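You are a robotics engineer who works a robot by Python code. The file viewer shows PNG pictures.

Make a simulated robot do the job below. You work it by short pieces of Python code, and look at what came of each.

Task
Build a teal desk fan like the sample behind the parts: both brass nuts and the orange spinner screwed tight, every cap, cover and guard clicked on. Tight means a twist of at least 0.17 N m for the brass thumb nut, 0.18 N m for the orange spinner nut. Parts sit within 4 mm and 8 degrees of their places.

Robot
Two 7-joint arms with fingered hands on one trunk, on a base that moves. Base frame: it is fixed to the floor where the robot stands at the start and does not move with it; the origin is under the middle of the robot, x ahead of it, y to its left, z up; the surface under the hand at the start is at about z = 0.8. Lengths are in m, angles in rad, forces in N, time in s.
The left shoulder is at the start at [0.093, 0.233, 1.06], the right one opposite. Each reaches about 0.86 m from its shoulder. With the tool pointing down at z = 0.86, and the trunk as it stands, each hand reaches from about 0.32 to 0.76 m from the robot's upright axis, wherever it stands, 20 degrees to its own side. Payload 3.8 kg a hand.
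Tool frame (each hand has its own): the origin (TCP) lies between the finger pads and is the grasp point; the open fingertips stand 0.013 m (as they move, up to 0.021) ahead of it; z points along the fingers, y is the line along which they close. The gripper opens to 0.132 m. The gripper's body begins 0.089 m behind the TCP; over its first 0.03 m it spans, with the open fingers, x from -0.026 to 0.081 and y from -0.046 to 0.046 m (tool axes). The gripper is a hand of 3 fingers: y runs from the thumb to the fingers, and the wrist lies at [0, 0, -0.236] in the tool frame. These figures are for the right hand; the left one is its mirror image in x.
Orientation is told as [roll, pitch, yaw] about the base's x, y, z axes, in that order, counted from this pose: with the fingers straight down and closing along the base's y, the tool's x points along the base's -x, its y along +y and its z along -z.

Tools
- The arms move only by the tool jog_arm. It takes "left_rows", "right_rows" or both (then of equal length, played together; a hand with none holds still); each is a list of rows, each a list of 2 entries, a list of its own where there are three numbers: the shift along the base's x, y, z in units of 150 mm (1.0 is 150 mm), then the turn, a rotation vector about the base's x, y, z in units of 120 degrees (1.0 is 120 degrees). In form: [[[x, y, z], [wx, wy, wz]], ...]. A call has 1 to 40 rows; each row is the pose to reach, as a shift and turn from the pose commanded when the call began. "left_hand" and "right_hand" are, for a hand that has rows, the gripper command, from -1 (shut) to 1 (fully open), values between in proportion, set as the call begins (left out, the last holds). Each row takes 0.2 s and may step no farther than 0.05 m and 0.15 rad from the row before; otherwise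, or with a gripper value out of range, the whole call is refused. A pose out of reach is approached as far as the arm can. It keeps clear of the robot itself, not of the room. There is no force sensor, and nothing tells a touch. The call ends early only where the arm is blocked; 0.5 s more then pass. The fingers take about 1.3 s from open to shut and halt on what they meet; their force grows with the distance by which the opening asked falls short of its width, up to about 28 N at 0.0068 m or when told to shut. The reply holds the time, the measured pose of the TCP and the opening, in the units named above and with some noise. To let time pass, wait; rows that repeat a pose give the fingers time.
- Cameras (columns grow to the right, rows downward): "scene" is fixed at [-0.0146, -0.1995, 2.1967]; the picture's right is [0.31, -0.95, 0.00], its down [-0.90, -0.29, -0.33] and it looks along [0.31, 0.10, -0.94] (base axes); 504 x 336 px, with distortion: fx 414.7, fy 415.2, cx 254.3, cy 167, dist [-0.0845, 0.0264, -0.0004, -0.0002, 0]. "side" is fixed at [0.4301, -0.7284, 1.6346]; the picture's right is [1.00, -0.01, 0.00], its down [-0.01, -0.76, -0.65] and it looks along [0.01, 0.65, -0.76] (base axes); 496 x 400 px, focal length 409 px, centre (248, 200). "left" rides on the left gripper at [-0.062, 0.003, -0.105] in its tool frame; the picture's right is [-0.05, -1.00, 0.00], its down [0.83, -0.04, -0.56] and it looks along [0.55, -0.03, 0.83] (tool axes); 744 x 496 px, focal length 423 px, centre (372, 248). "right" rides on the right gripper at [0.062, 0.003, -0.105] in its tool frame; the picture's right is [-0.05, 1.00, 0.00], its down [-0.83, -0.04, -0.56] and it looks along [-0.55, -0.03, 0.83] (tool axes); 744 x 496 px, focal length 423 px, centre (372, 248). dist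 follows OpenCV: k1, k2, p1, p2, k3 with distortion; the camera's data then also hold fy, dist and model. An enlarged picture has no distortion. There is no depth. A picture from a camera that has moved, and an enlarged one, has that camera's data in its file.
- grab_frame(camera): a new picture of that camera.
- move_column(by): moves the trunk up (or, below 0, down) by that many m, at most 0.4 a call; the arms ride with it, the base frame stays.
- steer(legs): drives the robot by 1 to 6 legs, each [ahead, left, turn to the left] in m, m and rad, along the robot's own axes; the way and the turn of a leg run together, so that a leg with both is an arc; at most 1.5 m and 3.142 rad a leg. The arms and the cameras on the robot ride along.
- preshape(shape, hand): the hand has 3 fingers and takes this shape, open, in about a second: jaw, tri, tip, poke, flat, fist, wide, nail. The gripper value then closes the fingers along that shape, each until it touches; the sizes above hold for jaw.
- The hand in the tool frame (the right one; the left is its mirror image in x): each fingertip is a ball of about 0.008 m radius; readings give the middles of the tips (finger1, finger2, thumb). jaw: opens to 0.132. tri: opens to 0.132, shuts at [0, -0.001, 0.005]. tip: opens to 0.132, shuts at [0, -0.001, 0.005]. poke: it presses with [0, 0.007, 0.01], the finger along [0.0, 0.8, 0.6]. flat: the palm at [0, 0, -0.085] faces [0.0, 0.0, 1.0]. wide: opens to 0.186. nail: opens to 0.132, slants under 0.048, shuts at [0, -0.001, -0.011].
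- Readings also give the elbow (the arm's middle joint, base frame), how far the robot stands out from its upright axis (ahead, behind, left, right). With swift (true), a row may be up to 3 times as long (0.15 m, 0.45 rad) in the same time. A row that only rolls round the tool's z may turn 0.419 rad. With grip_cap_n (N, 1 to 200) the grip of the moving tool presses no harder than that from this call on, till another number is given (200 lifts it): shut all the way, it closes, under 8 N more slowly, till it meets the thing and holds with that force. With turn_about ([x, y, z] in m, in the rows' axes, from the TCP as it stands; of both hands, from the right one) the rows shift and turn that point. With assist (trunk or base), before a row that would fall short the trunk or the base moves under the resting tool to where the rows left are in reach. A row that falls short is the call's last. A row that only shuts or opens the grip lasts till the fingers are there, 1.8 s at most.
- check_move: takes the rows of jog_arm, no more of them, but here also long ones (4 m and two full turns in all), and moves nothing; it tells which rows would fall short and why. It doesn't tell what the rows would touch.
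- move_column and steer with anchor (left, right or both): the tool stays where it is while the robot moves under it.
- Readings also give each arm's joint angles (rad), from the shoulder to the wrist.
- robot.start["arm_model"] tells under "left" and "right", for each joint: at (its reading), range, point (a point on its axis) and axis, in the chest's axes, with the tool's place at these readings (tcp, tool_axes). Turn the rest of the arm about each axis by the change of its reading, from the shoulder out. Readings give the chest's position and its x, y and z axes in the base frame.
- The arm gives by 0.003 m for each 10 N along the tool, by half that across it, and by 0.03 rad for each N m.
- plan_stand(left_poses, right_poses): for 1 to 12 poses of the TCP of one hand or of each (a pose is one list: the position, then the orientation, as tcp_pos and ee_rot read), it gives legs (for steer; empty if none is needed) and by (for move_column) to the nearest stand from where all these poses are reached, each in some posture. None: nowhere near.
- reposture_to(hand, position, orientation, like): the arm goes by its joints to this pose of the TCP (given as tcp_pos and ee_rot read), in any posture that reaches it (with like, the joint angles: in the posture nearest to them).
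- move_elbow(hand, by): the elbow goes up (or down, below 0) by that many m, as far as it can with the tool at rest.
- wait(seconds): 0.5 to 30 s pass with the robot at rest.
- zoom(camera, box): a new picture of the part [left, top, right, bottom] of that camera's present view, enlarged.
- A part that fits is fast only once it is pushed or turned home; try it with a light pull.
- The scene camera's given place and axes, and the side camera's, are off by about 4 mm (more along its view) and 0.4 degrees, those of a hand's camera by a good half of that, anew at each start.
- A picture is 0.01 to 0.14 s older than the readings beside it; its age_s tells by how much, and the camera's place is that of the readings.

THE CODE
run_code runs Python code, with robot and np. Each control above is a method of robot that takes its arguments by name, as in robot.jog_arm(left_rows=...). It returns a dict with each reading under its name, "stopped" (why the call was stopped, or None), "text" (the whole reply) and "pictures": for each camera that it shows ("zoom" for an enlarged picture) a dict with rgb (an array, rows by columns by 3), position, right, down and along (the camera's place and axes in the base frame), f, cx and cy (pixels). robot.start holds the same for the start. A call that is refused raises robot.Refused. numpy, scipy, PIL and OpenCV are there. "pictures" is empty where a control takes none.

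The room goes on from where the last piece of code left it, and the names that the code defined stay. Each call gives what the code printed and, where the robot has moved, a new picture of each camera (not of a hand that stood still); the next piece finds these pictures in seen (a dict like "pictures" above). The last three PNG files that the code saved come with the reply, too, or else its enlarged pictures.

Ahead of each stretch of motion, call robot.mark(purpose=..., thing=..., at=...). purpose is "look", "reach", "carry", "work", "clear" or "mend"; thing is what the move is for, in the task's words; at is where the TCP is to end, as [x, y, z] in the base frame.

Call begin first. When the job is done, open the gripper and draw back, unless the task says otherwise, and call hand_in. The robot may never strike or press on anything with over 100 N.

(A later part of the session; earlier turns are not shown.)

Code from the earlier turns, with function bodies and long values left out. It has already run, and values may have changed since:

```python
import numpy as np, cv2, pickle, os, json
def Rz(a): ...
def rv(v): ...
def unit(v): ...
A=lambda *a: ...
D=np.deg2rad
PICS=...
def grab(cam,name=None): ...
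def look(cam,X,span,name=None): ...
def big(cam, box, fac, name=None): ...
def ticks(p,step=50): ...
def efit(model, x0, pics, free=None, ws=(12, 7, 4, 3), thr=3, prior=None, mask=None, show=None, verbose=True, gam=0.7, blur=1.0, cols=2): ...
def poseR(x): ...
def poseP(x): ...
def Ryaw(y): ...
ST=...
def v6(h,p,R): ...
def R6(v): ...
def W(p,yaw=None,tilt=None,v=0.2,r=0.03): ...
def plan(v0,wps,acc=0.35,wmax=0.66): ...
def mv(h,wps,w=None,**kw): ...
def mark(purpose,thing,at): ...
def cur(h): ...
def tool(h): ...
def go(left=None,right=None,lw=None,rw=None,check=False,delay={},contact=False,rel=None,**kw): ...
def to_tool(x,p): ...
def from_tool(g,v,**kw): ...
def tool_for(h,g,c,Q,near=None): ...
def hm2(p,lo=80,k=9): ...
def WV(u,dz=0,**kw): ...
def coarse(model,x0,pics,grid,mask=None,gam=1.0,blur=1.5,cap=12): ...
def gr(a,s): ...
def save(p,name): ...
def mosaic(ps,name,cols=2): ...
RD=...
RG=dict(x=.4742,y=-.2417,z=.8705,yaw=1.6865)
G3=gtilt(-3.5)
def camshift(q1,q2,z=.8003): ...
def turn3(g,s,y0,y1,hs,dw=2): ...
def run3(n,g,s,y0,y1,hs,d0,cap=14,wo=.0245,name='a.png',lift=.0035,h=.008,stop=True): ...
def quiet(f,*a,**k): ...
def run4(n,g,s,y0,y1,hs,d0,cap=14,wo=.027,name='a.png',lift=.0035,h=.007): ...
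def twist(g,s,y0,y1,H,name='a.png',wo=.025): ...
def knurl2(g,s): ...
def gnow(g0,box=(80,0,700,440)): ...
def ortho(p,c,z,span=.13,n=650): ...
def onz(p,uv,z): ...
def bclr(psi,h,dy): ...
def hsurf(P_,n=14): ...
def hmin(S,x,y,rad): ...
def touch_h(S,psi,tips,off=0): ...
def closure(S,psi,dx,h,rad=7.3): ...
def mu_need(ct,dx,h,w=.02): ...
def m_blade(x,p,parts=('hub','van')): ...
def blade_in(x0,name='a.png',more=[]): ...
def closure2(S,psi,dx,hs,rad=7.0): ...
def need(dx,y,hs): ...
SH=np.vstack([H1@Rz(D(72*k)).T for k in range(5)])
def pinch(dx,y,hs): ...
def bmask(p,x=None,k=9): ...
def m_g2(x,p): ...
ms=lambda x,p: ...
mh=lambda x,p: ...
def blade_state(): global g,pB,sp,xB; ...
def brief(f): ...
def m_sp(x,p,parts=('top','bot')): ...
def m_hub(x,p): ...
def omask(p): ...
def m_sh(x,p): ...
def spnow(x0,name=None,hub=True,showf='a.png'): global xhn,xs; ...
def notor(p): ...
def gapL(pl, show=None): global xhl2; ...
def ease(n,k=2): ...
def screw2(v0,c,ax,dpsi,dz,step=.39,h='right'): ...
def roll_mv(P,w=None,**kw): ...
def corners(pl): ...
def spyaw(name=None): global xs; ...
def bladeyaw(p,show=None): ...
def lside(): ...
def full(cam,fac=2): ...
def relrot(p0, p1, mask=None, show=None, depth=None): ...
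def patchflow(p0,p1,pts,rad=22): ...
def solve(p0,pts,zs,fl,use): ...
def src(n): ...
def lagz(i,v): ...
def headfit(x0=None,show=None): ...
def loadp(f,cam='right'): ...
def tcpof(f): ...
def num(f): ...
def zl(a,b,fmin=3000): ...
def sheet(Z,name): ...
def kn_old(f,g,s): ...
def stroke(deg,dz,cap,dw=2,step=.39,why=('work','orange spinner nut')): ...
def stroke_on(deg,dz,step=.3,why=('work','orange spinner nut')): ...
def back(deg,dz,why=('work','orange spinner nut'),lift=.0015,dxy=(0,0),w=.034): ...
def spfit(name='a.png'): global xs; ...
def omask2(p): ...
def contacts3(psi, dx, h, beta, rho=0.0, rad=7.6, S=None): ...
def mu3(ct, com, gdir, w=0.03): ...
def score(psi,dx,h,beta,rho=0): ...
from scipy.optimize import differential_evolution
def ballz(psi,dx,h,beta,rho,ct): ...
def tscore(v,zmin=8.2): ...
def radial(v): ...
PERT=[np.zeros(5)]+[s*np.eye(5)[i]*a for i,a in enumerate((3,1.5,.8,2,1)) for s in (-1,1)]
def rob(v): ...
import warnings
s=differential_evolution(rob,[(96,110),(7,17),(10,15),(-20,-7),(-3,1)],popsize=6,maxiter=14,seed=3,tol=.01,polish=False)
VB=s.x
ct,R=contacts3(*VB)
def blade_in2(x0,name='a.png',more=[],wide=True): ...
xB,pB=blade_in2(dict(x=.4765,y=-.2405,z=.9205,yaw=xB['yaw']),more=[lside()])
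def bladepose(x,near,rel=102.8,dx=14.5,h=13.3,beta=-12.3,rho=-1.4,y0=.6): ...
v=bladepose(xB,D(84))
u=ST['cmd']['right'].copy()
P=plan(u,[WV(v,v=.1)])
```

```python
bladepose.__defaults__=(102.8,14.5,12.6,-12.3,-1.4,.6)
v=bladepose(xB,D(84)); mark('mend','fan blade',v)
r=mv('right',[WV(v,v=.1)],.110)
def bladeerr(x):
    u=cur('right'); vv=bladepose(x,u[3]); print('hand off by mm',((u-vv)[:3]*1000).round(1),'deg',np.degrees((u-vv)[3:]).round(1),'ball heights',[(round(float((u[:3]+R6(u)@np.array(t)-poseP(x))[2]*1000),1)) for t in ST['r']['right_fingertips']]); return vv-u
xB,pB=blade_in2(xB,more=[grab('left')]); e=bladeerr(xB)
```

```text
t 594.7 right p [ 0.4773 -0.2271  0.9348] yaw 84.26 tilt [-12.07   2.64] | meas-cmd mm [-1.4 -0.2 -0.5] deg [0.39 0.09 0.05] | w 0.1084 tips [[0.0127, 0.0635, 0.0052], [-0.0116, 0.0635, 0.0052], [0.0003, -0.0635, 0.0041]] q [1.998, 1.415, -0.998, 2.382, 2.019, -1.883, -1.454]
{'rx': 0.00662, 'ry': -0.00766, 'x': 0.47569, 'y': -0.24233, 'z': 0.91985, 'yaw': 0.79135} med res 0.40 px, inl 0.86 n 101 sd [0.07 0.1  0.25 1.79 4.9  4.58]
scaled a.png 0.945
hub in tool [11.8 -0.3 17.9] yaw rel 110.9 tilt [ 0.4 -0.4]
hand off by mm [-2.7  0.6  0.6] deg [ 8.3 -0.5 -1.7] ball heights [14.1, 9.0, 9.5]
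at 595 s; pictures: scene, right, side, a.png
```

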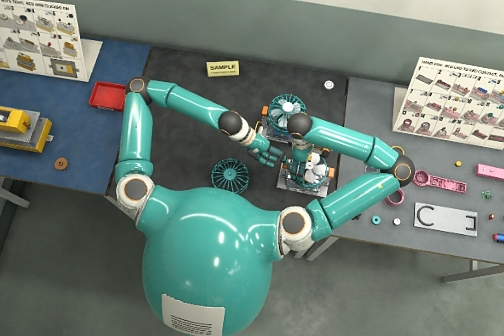

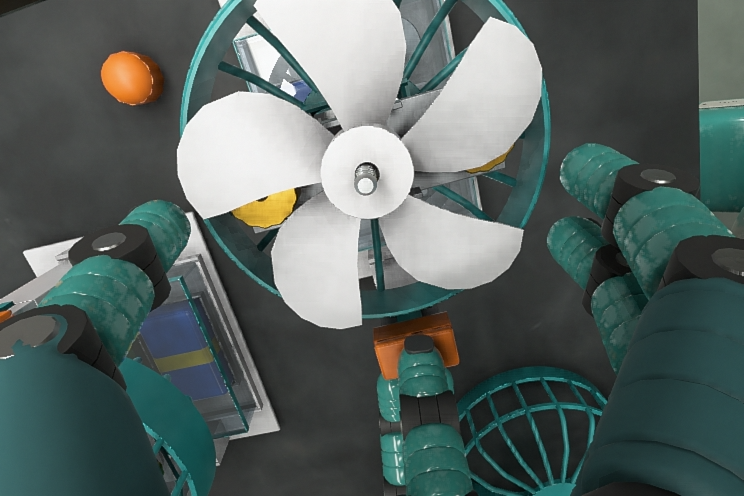

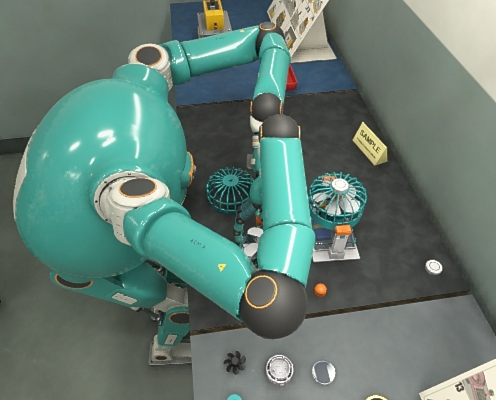

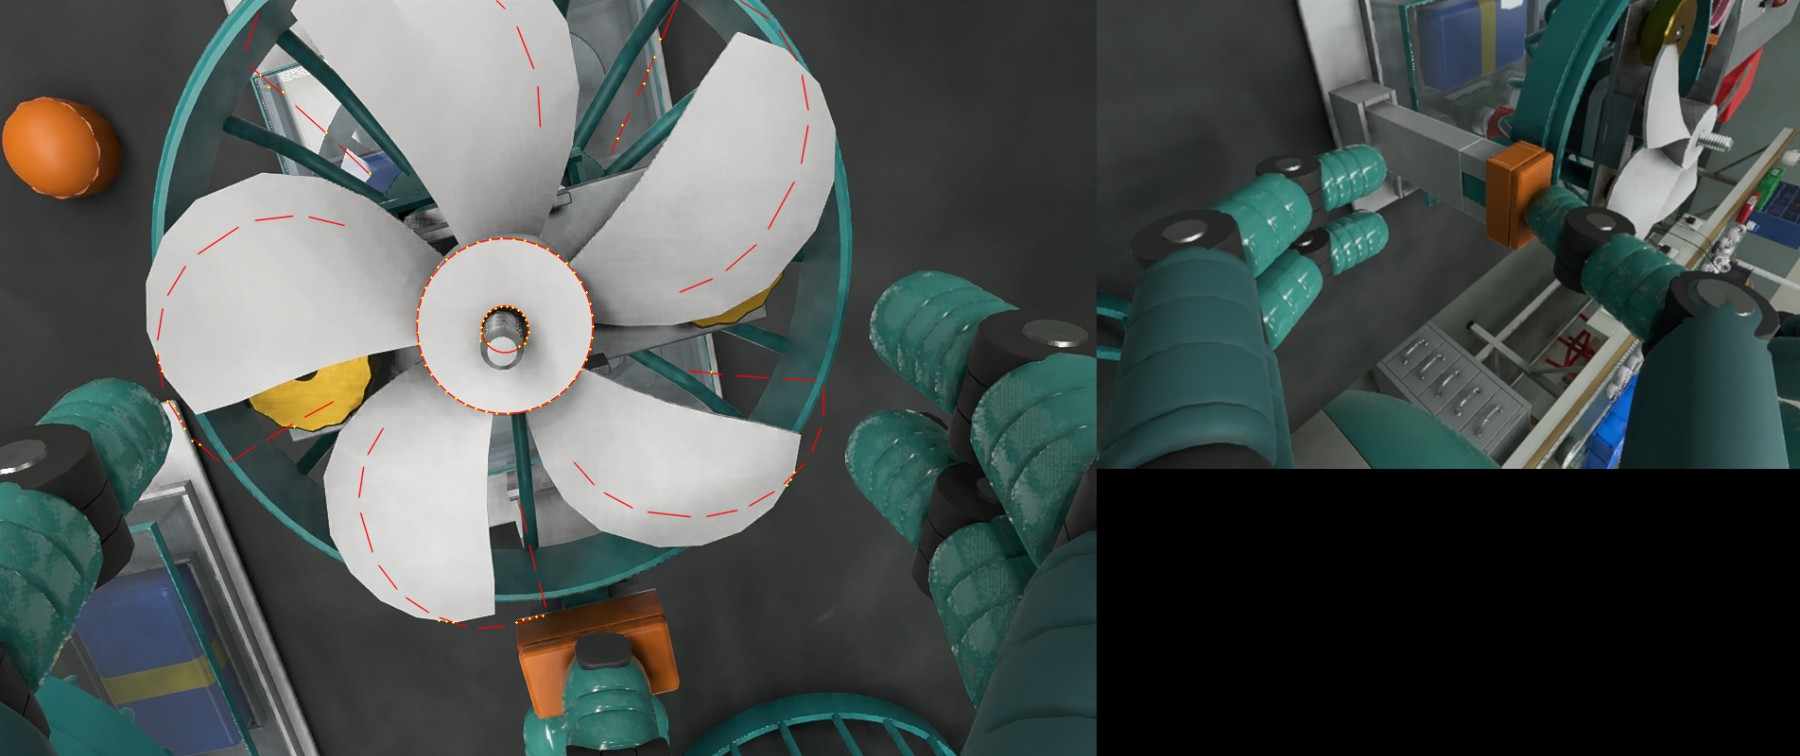

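```python
def blade_in2(x0,name='a.png',more=[],yr=.63):
    sh=[]; p=big('right',[100,0,680,400],2); x0=dict(dict(rx=0,ry=0),**x0)
    x=coarse(m_blade,x0,[p],dict(x=gr(.004,.0005),y=gr(.004,.0005),z=gr(.002,.002),yaw=gr(yr,.021)),hm2)
    x=coarse(m_blade,x,[p],dict(x=gr(.002,.0005),y=gr(.002,.0005),z=gr(.002,.001),yaw=gr(.02,.02),ry=gr(.08,.02),rx=gr(.04,.02)),hm2)
    x=efit(m_blade,x,[p],free=['x','y','z','yaw','rx','ry'],ws=(8,5,3),mask=hm2,show=sh,gam=1); mosaic(sh+more,name)
    tp,R=tool('right'); print('hub in tool',(R.T@(poseP(x)-tp)*1000).round(1),'yaw rel %.1f'%(np.degrees(cur('right')[3]-x['yaw'])%72+72),'tilt',np.degrees([x['rx'],x['ry']]).round(1)); return x,p
xB,pB=blade_in2(xB,more=[look('left',A(.53,-.235,.93),.08)]); e=bladeerr(xB)
def gaps(x):
    u=cur('right'); S=poseP(x)+SH/1000@poseR(x).T; print('ball gaps mm',[round(float(np.linalg.norm(S-(u[:3]+R6(u)@np.array(t)),axis=1).min()*1000-8),1) for t in ST['r']['right_fingertips']])
gaps(xB)
```

```text
{'rx': -0.00151, 'ry': -0.00217, 'x': 0.47563, 'y': -0.24245, 'z': 0.92015, 'yaw': 0.6085} med res 0.45 px, inl 0.92 n 228 sd [0.02 0.03 0.06 0.81 1.77 1.58]
scaled a.png 0.945
hub in tool [12.  -0.2 17.6] yaw rel 121.4 tilt [-0.1 -0.1]
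hand off by mm [-5.2  1.8  0.3] deg [18.7 -1.4 -3.7] ball heights [13.8, 8.7, 9.2]
ball gaps mm [14.5, 10.5, 6.8]
at 595 s; pictures: a.png
```

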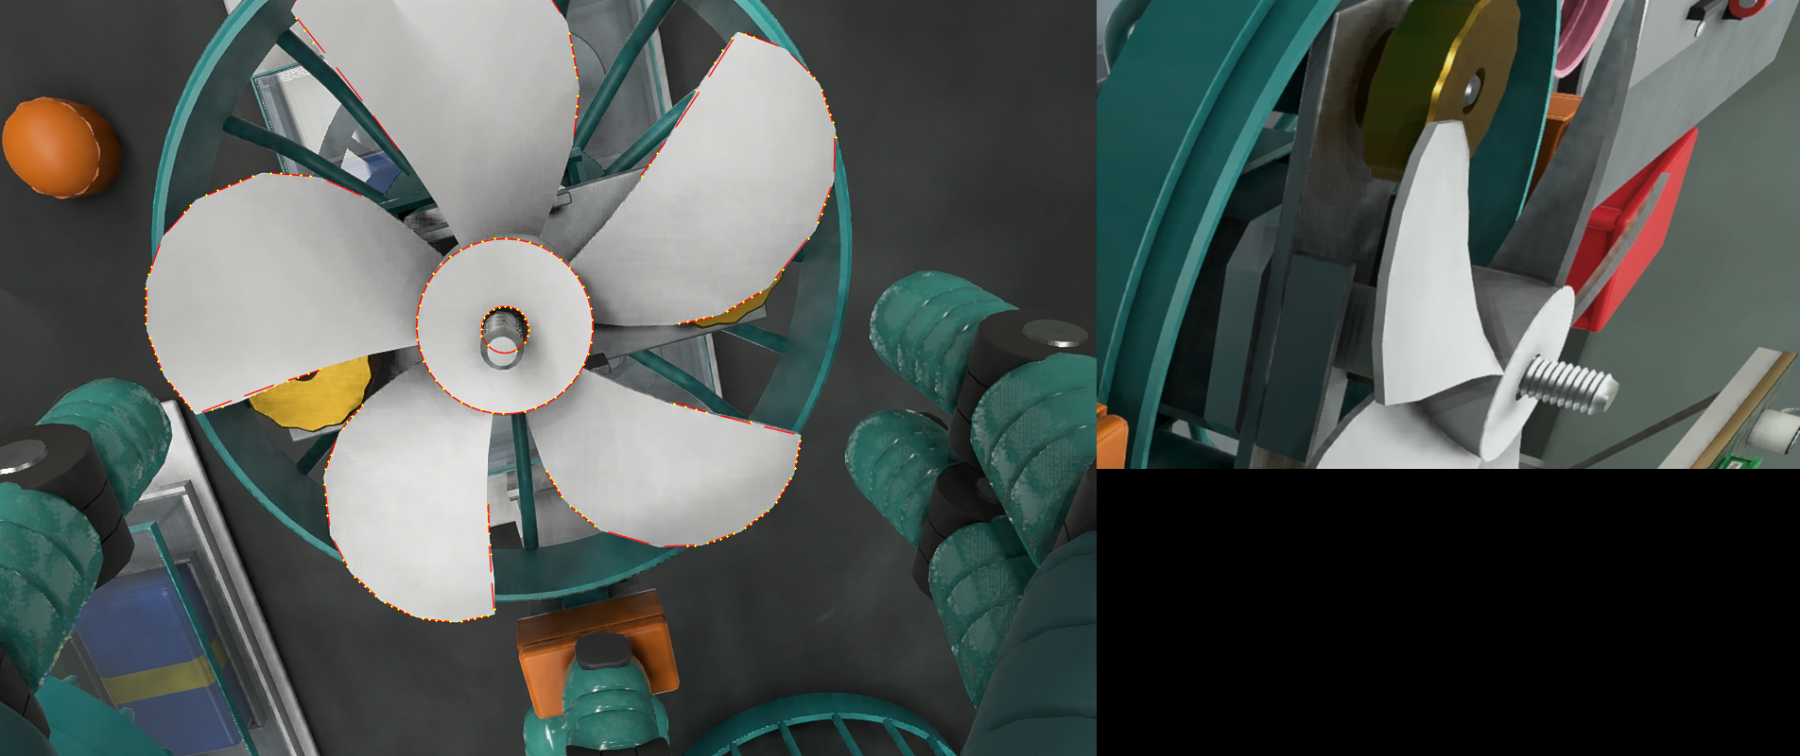

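```python
v=bladepose(xB,D(66)); print(np.degrees(v[3:])); u=ST['cmd']['right'].copy()
P=np.vstack([u[None],plan(u,[WV(v,v=.1)])]); go(right=P,check=True)
mark('mend','fan blade',v)
r=mv('right',P,.120)
xB,pB=blade_in2(xB,more=[grab('left')]); e=bladeerr(xB); gaps(xB)
```

```text
[ 65.5137 -10.6235   6.353 ]
7 rows: every row is in reach
right fingertips at the last pose, as now bent (base frame): [[0.421, -0.214, 0.934], [0.43, -0.193, 0.929], [0.541, -0.257, 0.929]]
t 597.0 right p [ 0.4828 -0.229   0.9345] yaw 65.47 tilt [-10.58   6.36] | meas-cmd mm [ 0.9 -0.3 -0.1] deg [-0.13  0.16  0.02] | w 0.1192 tips [[0.0122, 0.0681, 0.0054], [-0.0115, 0.0679, 0.0051], [0.0, -0.0691, 0.0037]] q [2.016, 1.443, -1.054, 2.323, 2.044, -1.855, -1.203]
{'rx': -0.00026, 'ry': 0.00122, 'x': 0.47465, 'y': -0.24233, 'z': 0.92067, 'yaw': 0.61249} med res 0.40 px, inl 0.91 n 220 sd [0.02 0.03 0.08 0.78 1.92 1.64]
scaled a.png 0.945
hub in tool [12.3  1.5 16.8] yaw rel 102.4 tilt [-0.   0.1]
hand off by mm [ 1.3 -0.2 -0.6] deg [-0.3  0.1  0. ] ball heights [12.8, 8.0, 8.5]
ball gaps mm [9.0, 9.2, 10.6]
at 597 s; pictures: scene, right, side, a.png
```

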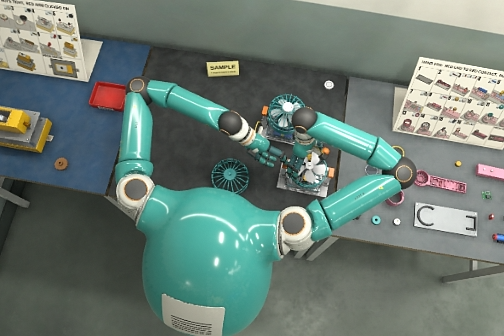

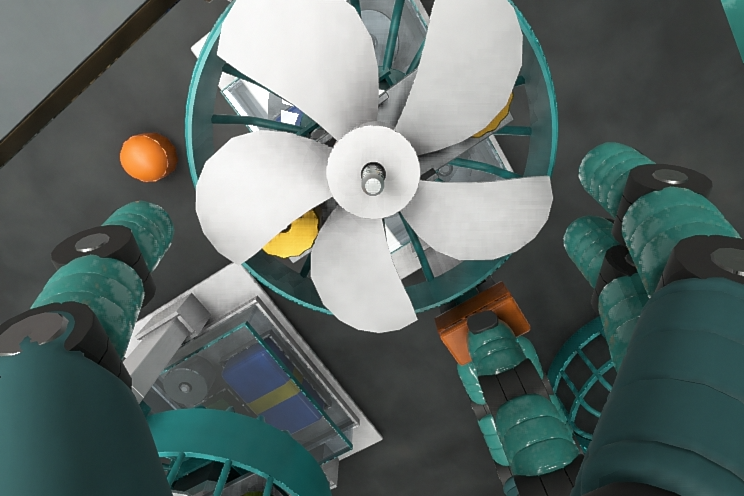

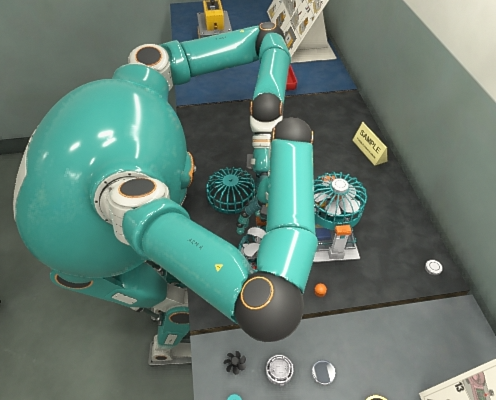

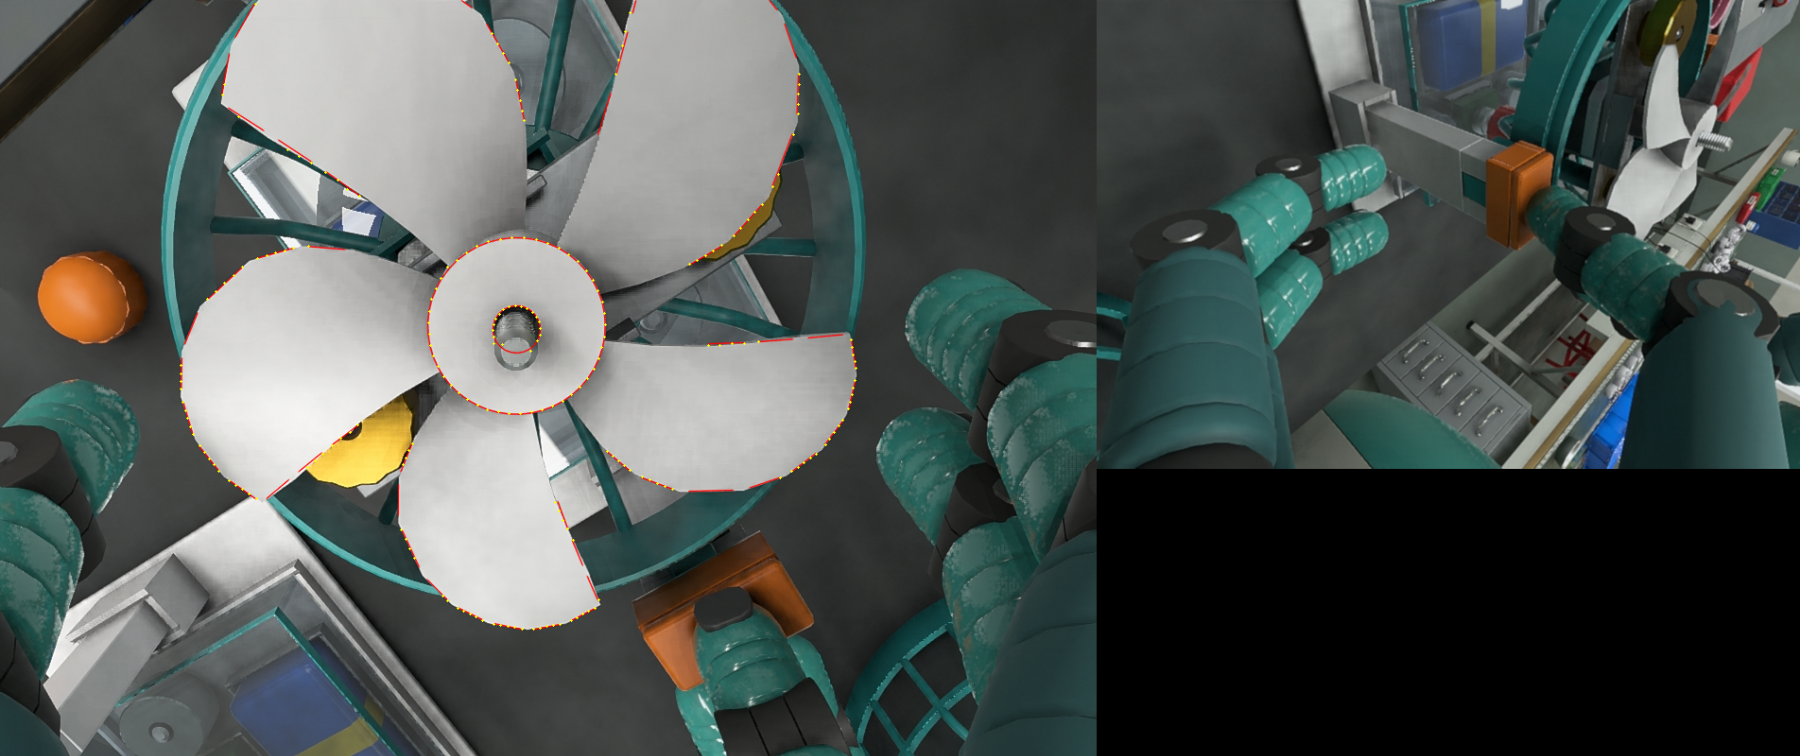

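```python
v=ST['cmd']['right'].copy(); v[:3]+=A(-.0011,.0002,.0003)
r=mv('right',np.tile(v,(4,1)),.090,grip_cap_n=5,contact='right')
xB,pB=blade_in2(xB,more=[lside()],yr=.15); e=bladeerr(xB); gaps(xB)
```

```text
t 598.2 right p [ 0.482  -0.2284  0.9353] yaw 65.46 tilt [-10.5    6.35] | meas-cmd mm [0.3 0.3 0.5] deg [-0.02  0.07 -0.01] | w 0.097 tips [[0.0115, 0.0548, 0.0046], [-0.0114, 0.0545, 0.0055], [0.0009, -0.0611, 0.0043]] q [2.019, 1.442, -1.052, 2.325, 2.047, -1.857, -1.197]
{'rx': -0.00371, 'ry': 0.01623, 'x': 0.47622, 'y': -0.24308, 'z': 0.92045, 'yaw': 0.61082} med res 0.46 px, inl 0.89 n 216 sd [0.03 0.03 0.08 0.79 1.76 1.8 ]
scaled a.png 0.945
hub in tool [12.3 -1.2 17.8] yaw rel 102.5 tilt [-0.2  0.9]
hand off by mm [-1.1  1.1  0.5] deg [-0.2  0.1  0. ] ball heights [14.1, 8.4, 9.3]
ball gaps mm [-1.1, -0.6, 0.1]
at 598 s; pictures: scene, right, side, a.png
```

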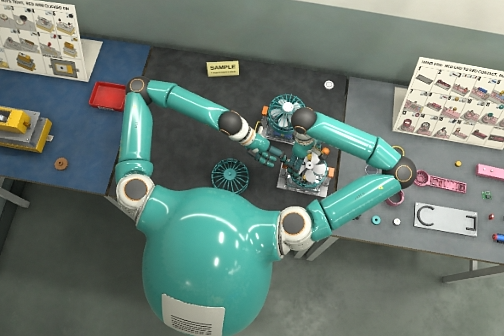

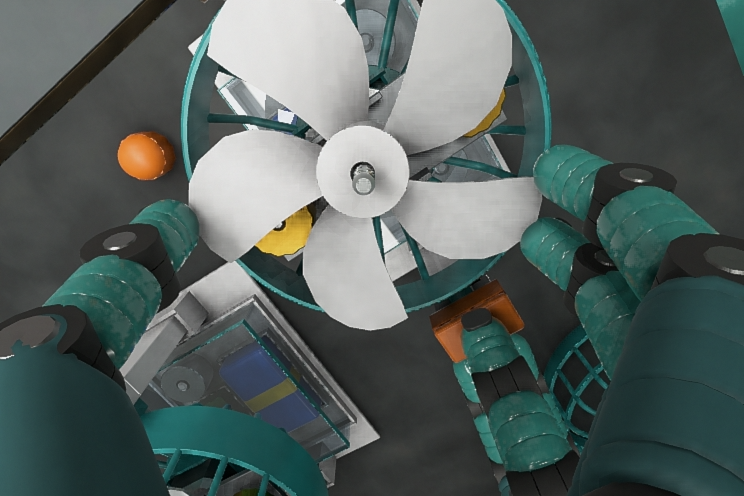

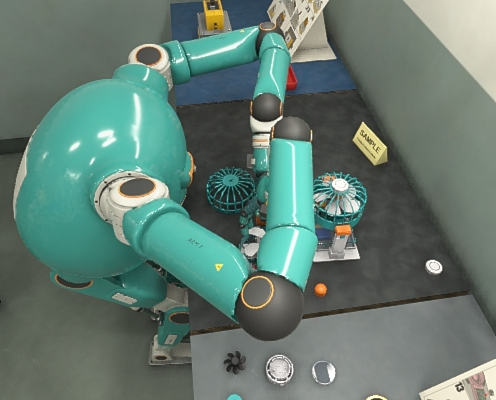

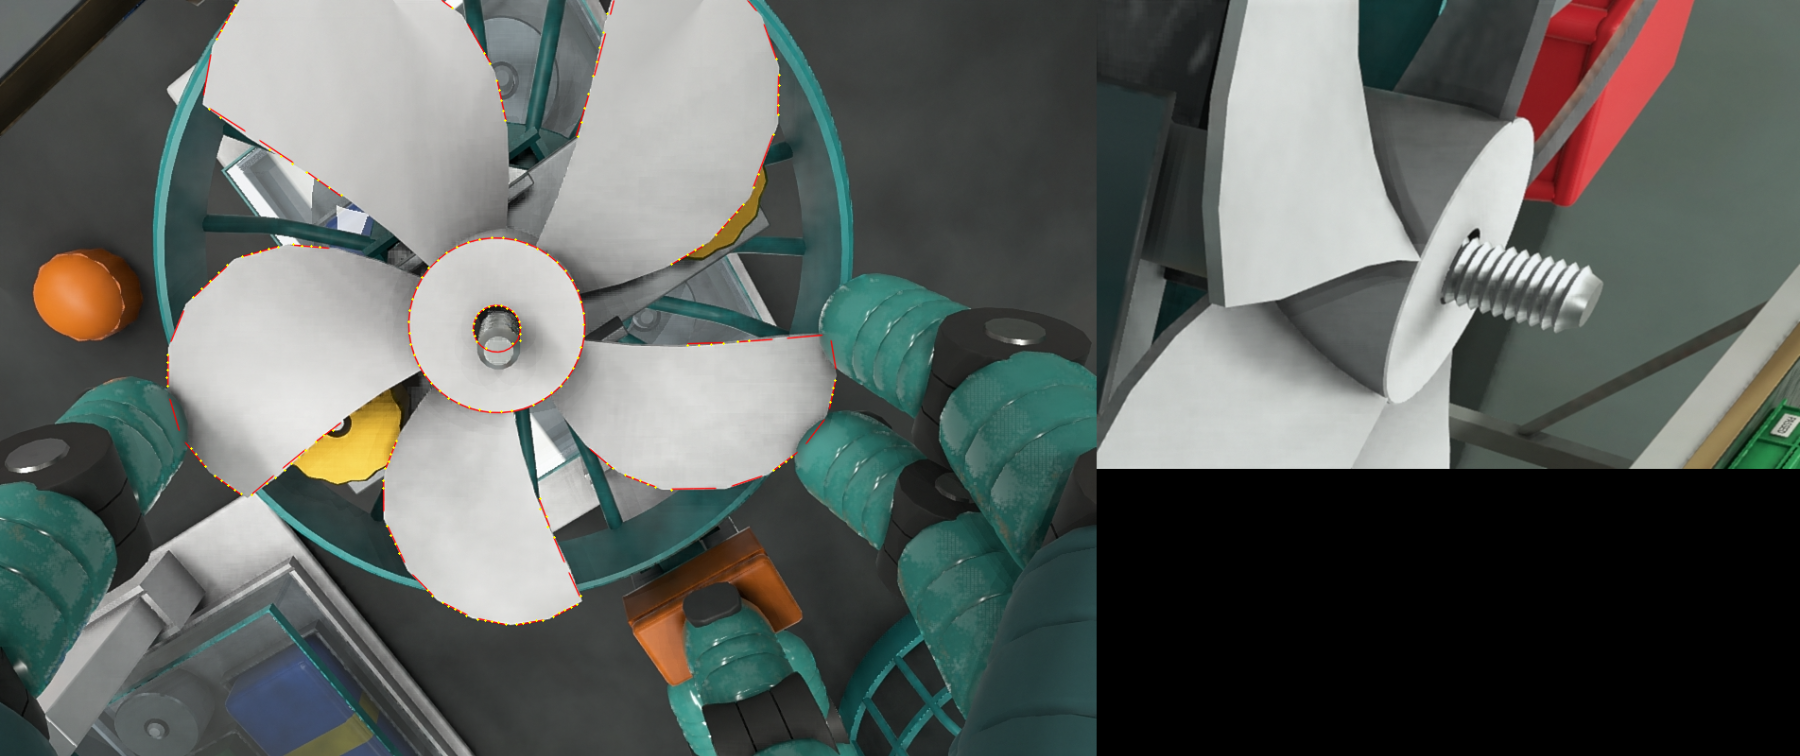

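```python
v=ST['cmd']['right'].copy(); d=A(-.0012,.0006,0)
r=mv('right',np.array([v+np.r_[d*f+A(0,0,z),0,0,0] for f,z in ((.7,.0005),(1,.003),(1,.007),(1,.010))]),contact='right')
xB,pB=blade_in2(dict(xB,z=xB['z']+.01,x=xB['x']-.001),more=[lside()],yr=.15); e=bladeerr(xB)
```

```text
t 599.5 right p [ 0.481  -0.2277  0.9454] yaw 65.48 tilt [-10.43   6.32] | meas-cmd mm [0.5 0.4 0.6] deg [ 0.01  0.14 -0.04] | w 0.0952 tips [[0.0115, 0.0548, 0.0046], [-0.0115, 0.0538, 0.0044], [0.0009, -0.0611, 0.0043]] q [2.039, 1.438, -1.04, 2.313, 2.073, -1.876, -1.192]
{'rx': -0.005, 'ry': 0.01987, 'x': 0.47553, 'y': -0.24257, 'z': 0.93084, 'yaw': 0.6116} med res 0.44 px, inl 0.91 n 234 sd [0.03 0.02 0.07 0.79 1.6  1.69]
scaled a.png 0.945
hub in tool [12.4 -1.6 17.5] yaw rel 102.4 tilt [-0.3  1.1]
hand off by mm [-1.4  1.2  0.2] deg [-0.2  0.2 -0. ] ball heights [13.8, 9.2, 9.1]
at 599 s; pictures: scene, right, side, a.png
```

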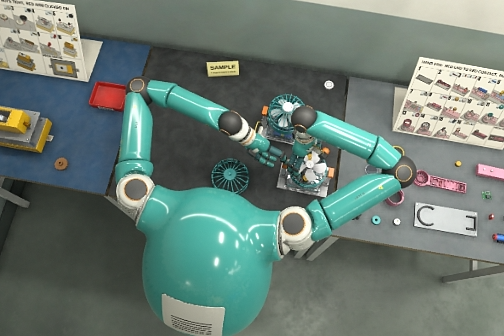

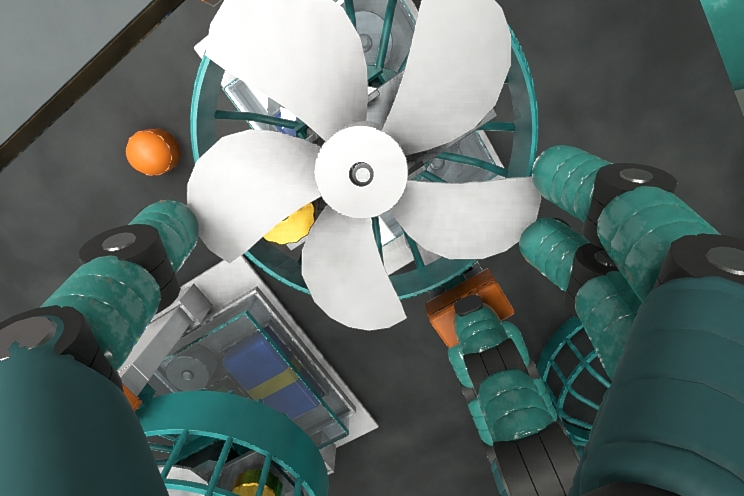

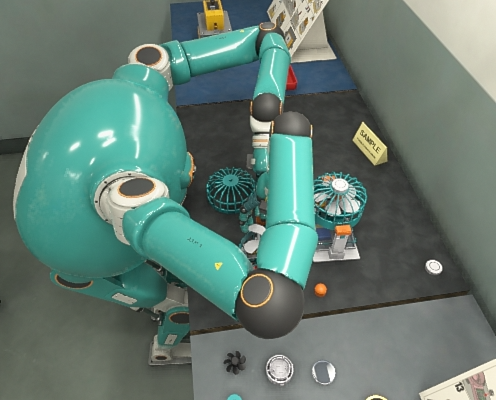

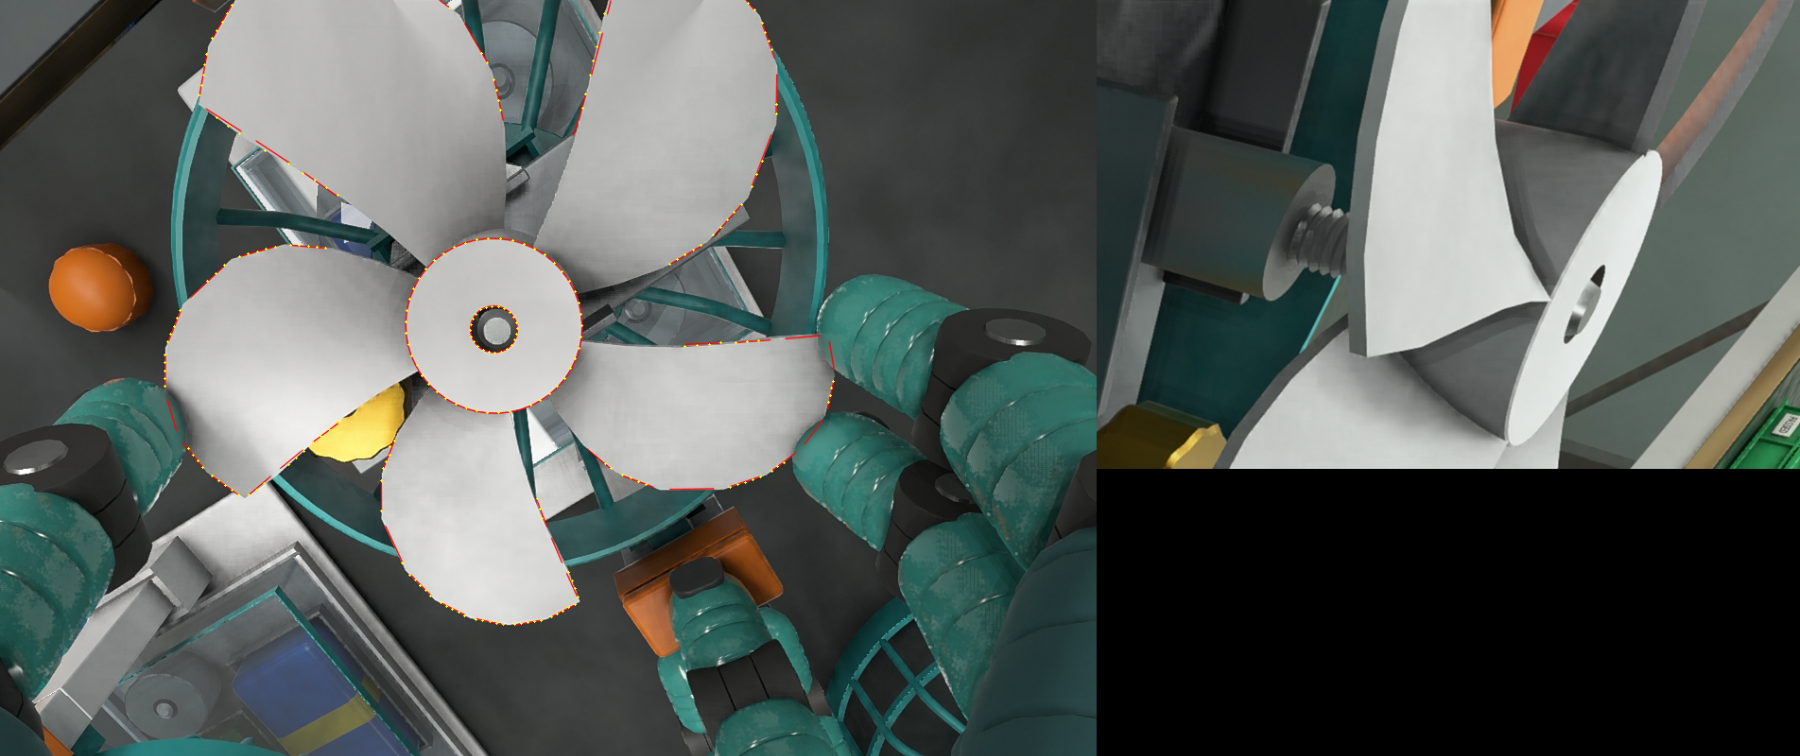

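```python
GBL=to_tool(xB,pB); ST['con']['right']=False
u=ST['cmd']['right'].copy(); BSP=A(.782,-.258,.8003)
v=tool_for('right',GBL,BSP+A(0,0,.001),Rz(xB['yaw']-D(15)),D(50)); print(v,np.degrees(v[3:]))
wr=[W(u[:3]+A(0,0,.028),v=.06,r=.008),W(A(.636,-.275,.972),v[3]+D(8),v=.22,r=.05),WV(v,.09,v=.22,r=.05),WV(v,.008,v=.12,r=.005),WV(v,v=.03)]
P=go(right=wr,check=True)['right']
for a in P:
    x=from_tool(GBL,a); print(poseP(x).round(3),'to sample axis %.3f'%np.hypot(x['x']-.636,x['y']+.118))
```

```text
[ 0.7908 -0.2451  0.8161  0.8796 -0.1476  0.1333] [50.395  -8.4541  7.6354]
16 rows: every row is in reach
right fingertips at the last pose, as now bent (base frame): [[0.741, -0.22, 0.814], [0.757, -0.202, 0.809], [0.838, -0.285, 0.812]]
[ 0.475 -0.243  0.937] to sample axis 0.204
[ 0.475 -0.243  0.948] to sample axis 0.204
[ 0.483 -0.245  0.958] to sample axis 0.199
[ 0.509 -0.253  0.958] to sample axis 0.185
[ 0.547 -0.265  0.958] to sample axis 0.172
[ 0.586 -0.276  0.958] to sample axis 0.166
[ 0.627 -0.283  0.953] to sample axis 0.166
[ 0.666 -0.282  0.941] to sample axis 0.166
[ 0.704 -0.274  0.925] to sample axis 0.170
[ 0.741 -0.266  0.909] to sample axis 0.182
[ 0.77  -0.261  0.887] to sample axis 0.195
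[ 0.781 -0.258  0.861] to sample axis 0.202
[ 0.782 -0.258  0.838] to sample axis 0.202
[ 0.782 -0.258  0.817] to sample axis 0.202
[ 0.782 -0.258  0.806] to sample axis 0.202
[ 0.782 -0.258  0.801] to sample axis 0.202
at 599 s; pictures: scene, side
```

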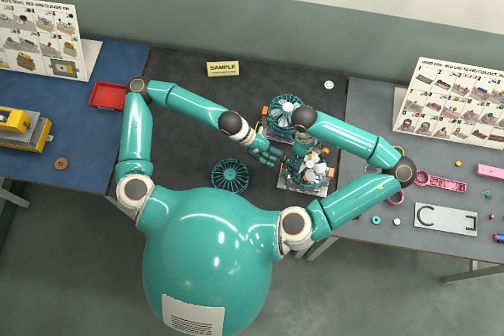

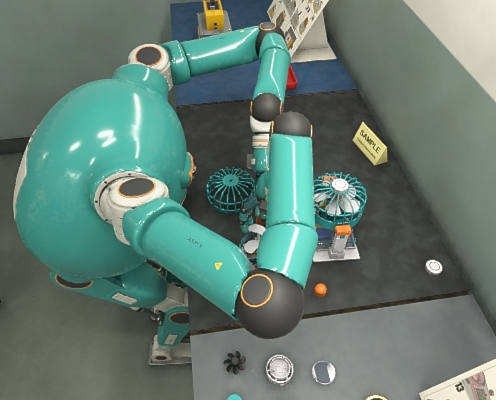

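```python
mark('mend','fan blade',v); r=mv('right',P)
xB,pB=blade_in2(from_tool(GBL,cur('right')),yr=.1); e=bladeerr(xB); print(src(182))
```

```text
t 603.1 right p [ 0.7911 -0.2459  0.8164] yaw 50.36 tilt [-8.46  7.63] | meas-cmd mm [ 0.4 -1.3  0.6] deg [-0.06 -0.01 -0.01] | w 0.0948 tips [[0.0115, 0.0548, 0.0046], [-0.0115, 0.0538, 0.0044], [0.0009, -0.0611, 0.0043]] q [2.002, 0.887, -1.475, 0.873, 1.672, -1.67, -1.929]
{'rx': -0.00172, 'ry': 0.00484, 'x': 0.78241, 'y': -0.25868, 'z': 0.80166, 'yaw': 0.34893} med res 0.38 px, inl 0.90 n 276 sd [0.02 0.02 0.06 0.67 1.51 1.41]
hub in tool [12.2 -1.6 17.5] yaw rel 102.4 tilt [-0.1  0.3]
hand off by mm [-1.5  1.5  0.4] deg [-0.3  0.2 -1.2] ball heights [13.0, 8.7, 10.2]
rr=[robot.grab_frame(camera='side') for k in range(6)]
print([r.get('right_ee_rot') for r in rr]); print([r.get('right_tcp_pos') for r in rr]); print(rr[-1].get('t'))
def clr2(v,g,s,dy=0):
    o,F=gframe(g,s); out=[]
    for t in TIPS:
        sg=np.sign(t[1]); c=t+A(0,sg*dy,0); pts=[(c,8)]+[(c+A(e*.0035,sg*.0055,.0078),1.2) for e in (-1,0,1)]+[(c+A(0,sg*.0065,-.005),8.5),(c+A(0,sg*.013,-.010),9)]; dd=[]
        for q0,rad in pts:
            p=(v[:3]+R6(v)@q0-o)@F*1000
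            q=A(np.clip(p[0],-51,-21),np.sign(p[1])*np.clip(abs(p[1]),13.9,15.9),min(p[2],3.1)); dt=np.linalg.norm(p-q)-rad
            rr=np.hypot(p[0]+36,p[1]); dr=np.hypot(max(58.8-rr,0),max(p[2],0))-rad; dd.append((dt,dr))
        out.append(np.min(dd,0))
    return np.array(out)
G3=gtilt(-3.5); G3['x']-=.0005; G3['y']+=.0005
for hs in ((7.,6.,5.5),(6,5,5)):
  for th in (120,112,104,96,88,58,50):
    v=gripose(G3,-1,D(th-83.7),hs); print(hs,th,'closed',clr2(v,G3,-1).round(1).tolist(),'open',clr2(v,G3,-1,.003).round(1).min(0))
at 603 s; pictures: scene, right, side, a.png
```

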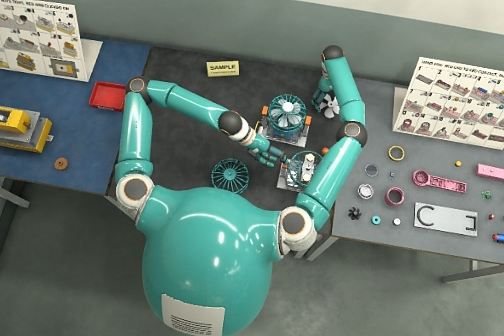

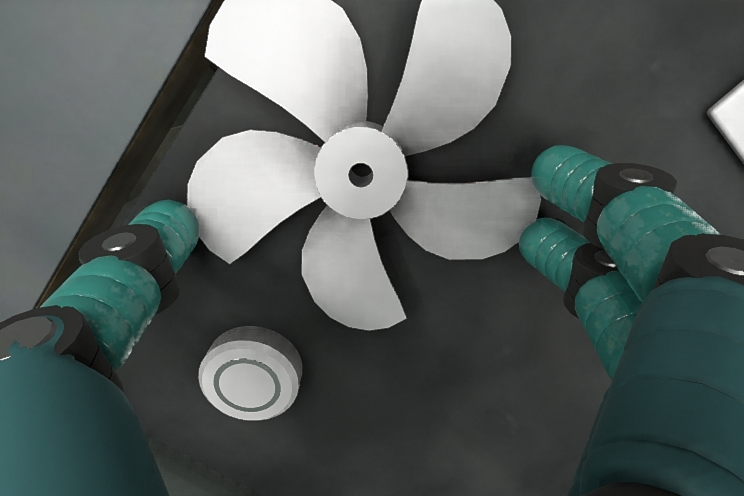

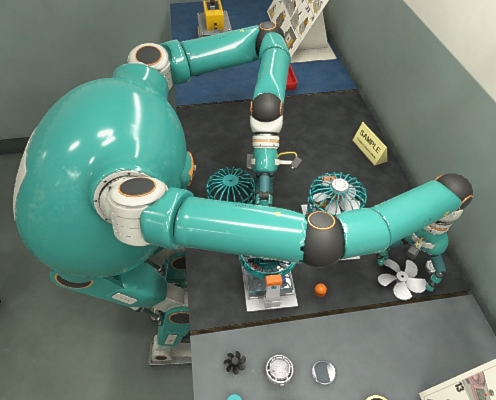

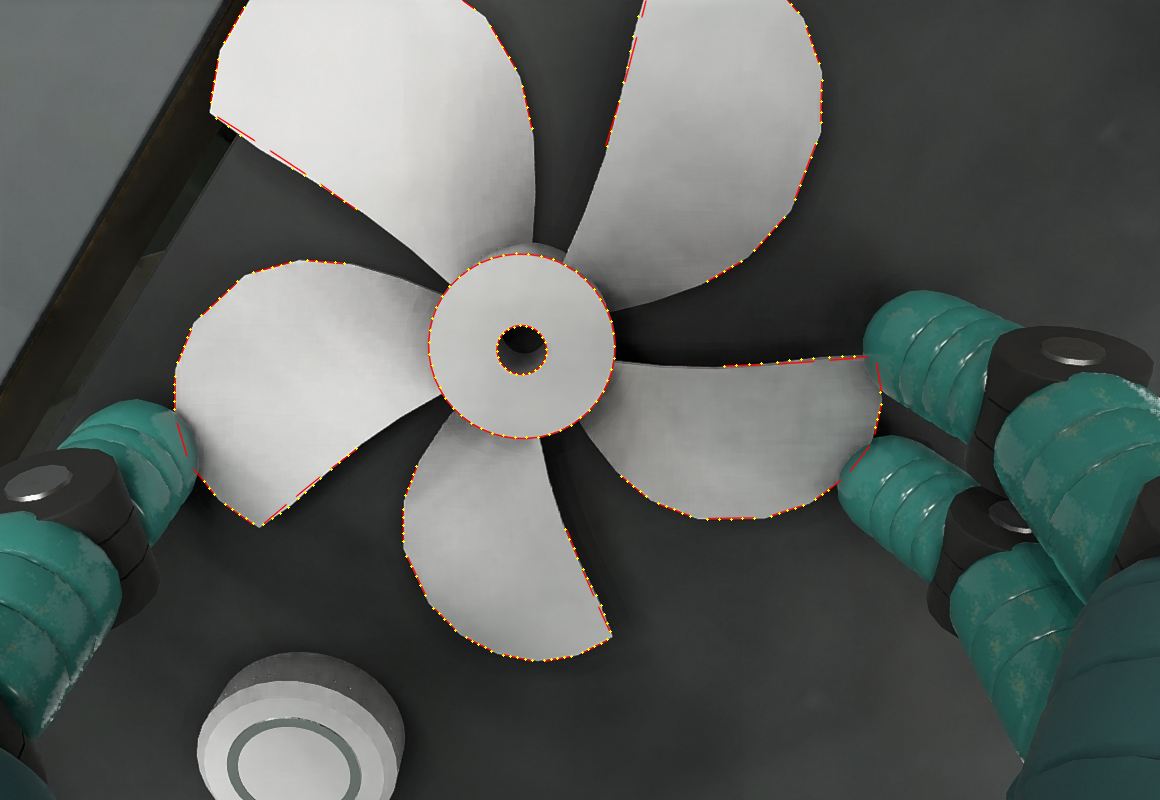

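```python
PICS['r_bd4']=look('right',A(.865,-.229,.806),.06); save(ticks(PICS['r_bd4']),'b.png')
u=ST['cmd']['right'].copy(); u[2]-=.0008; VBL=u.copy()
mark('mend','fan blade',u[:3]+A(0,0,.05))
r=mv('right',np.array([u,u,u+A(0,0,.003,0,0,0),u+A(0,0,.014,0,0,0),u+A(0,0,.03,0,0,0),u+A(0,0,.04,0,0,0)]),.118,grip_cap_n=200)
xB,pB=blade_in2(dict(xB,z=.8003),yr=.1); XBT=dict(xB)
print(RD,RG,G3)
```

```text
t 605.6 right p [ 0.7908 -0.2454  0.8554] yaw 50.34 tilt [-8.45  7.64] | meas-cmd mm [-1.1  1.4 -0.9] deg [-0.07  0.03  0.03] | w 0.1188 tips [[0.0114, 0.0678, 0.005], [-0.0122, 0.0667, 0.0051], [-0.0005, -0.0683, 0.0036]] q [2.054, 0.902, -1.45, 0.874, 1.672, -1.74, -1.932]
{'rx': 0.00201, 'ry': -0.00138, 'x': 0.78293, 'y': -0.25914, 'z': 0.80179, 'yaw': 0.34209} med res 0.29 px, inl 0.92 n 330 sd [0.02 0.02 0.06 0.66 1.89 1.84]
hub in tool [ 4.7 -3.2 55.6] yaw rel 102.7 tilt [ 0.1 -0.1]
{'hz': 0.03728506899721423, 'ri': 0.05879854525982117, 'ro': 0.060526640092525626, 'rm': 0.06325285735007959, 'zb': 0.017063305742351056, 'zs': 0.03066983372351658, 'tl': 0.08413583725419038, 'tw': 0.010215169629694506, 'tz': 0.025346996243380594, 'po': 0.04176319060657208, 'pz': 0.012763594126094107, 'bd': 0.036, 'br': 0.0060713589169559415, 'bz': 0.028361766409149697, 'sz': 0.044, 'sr': 0.0023140604880099707} {'x': 0.4748, 'y': -0.2414, 'z': 0.8705, 'yaw': 1.6865} {'x': np.float64(0.4758370508867866), 'y': np.float64(-0.24072135968122435), 'z': np.float64(0.8705472772573941), 'yaw': 1.6865, 'rx': np.float64(0.00705217560002584), 'ry': np.float64(-0.06067808675043719)}
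at 606 s; pictures: scene, right, side, b.png, a.png
```

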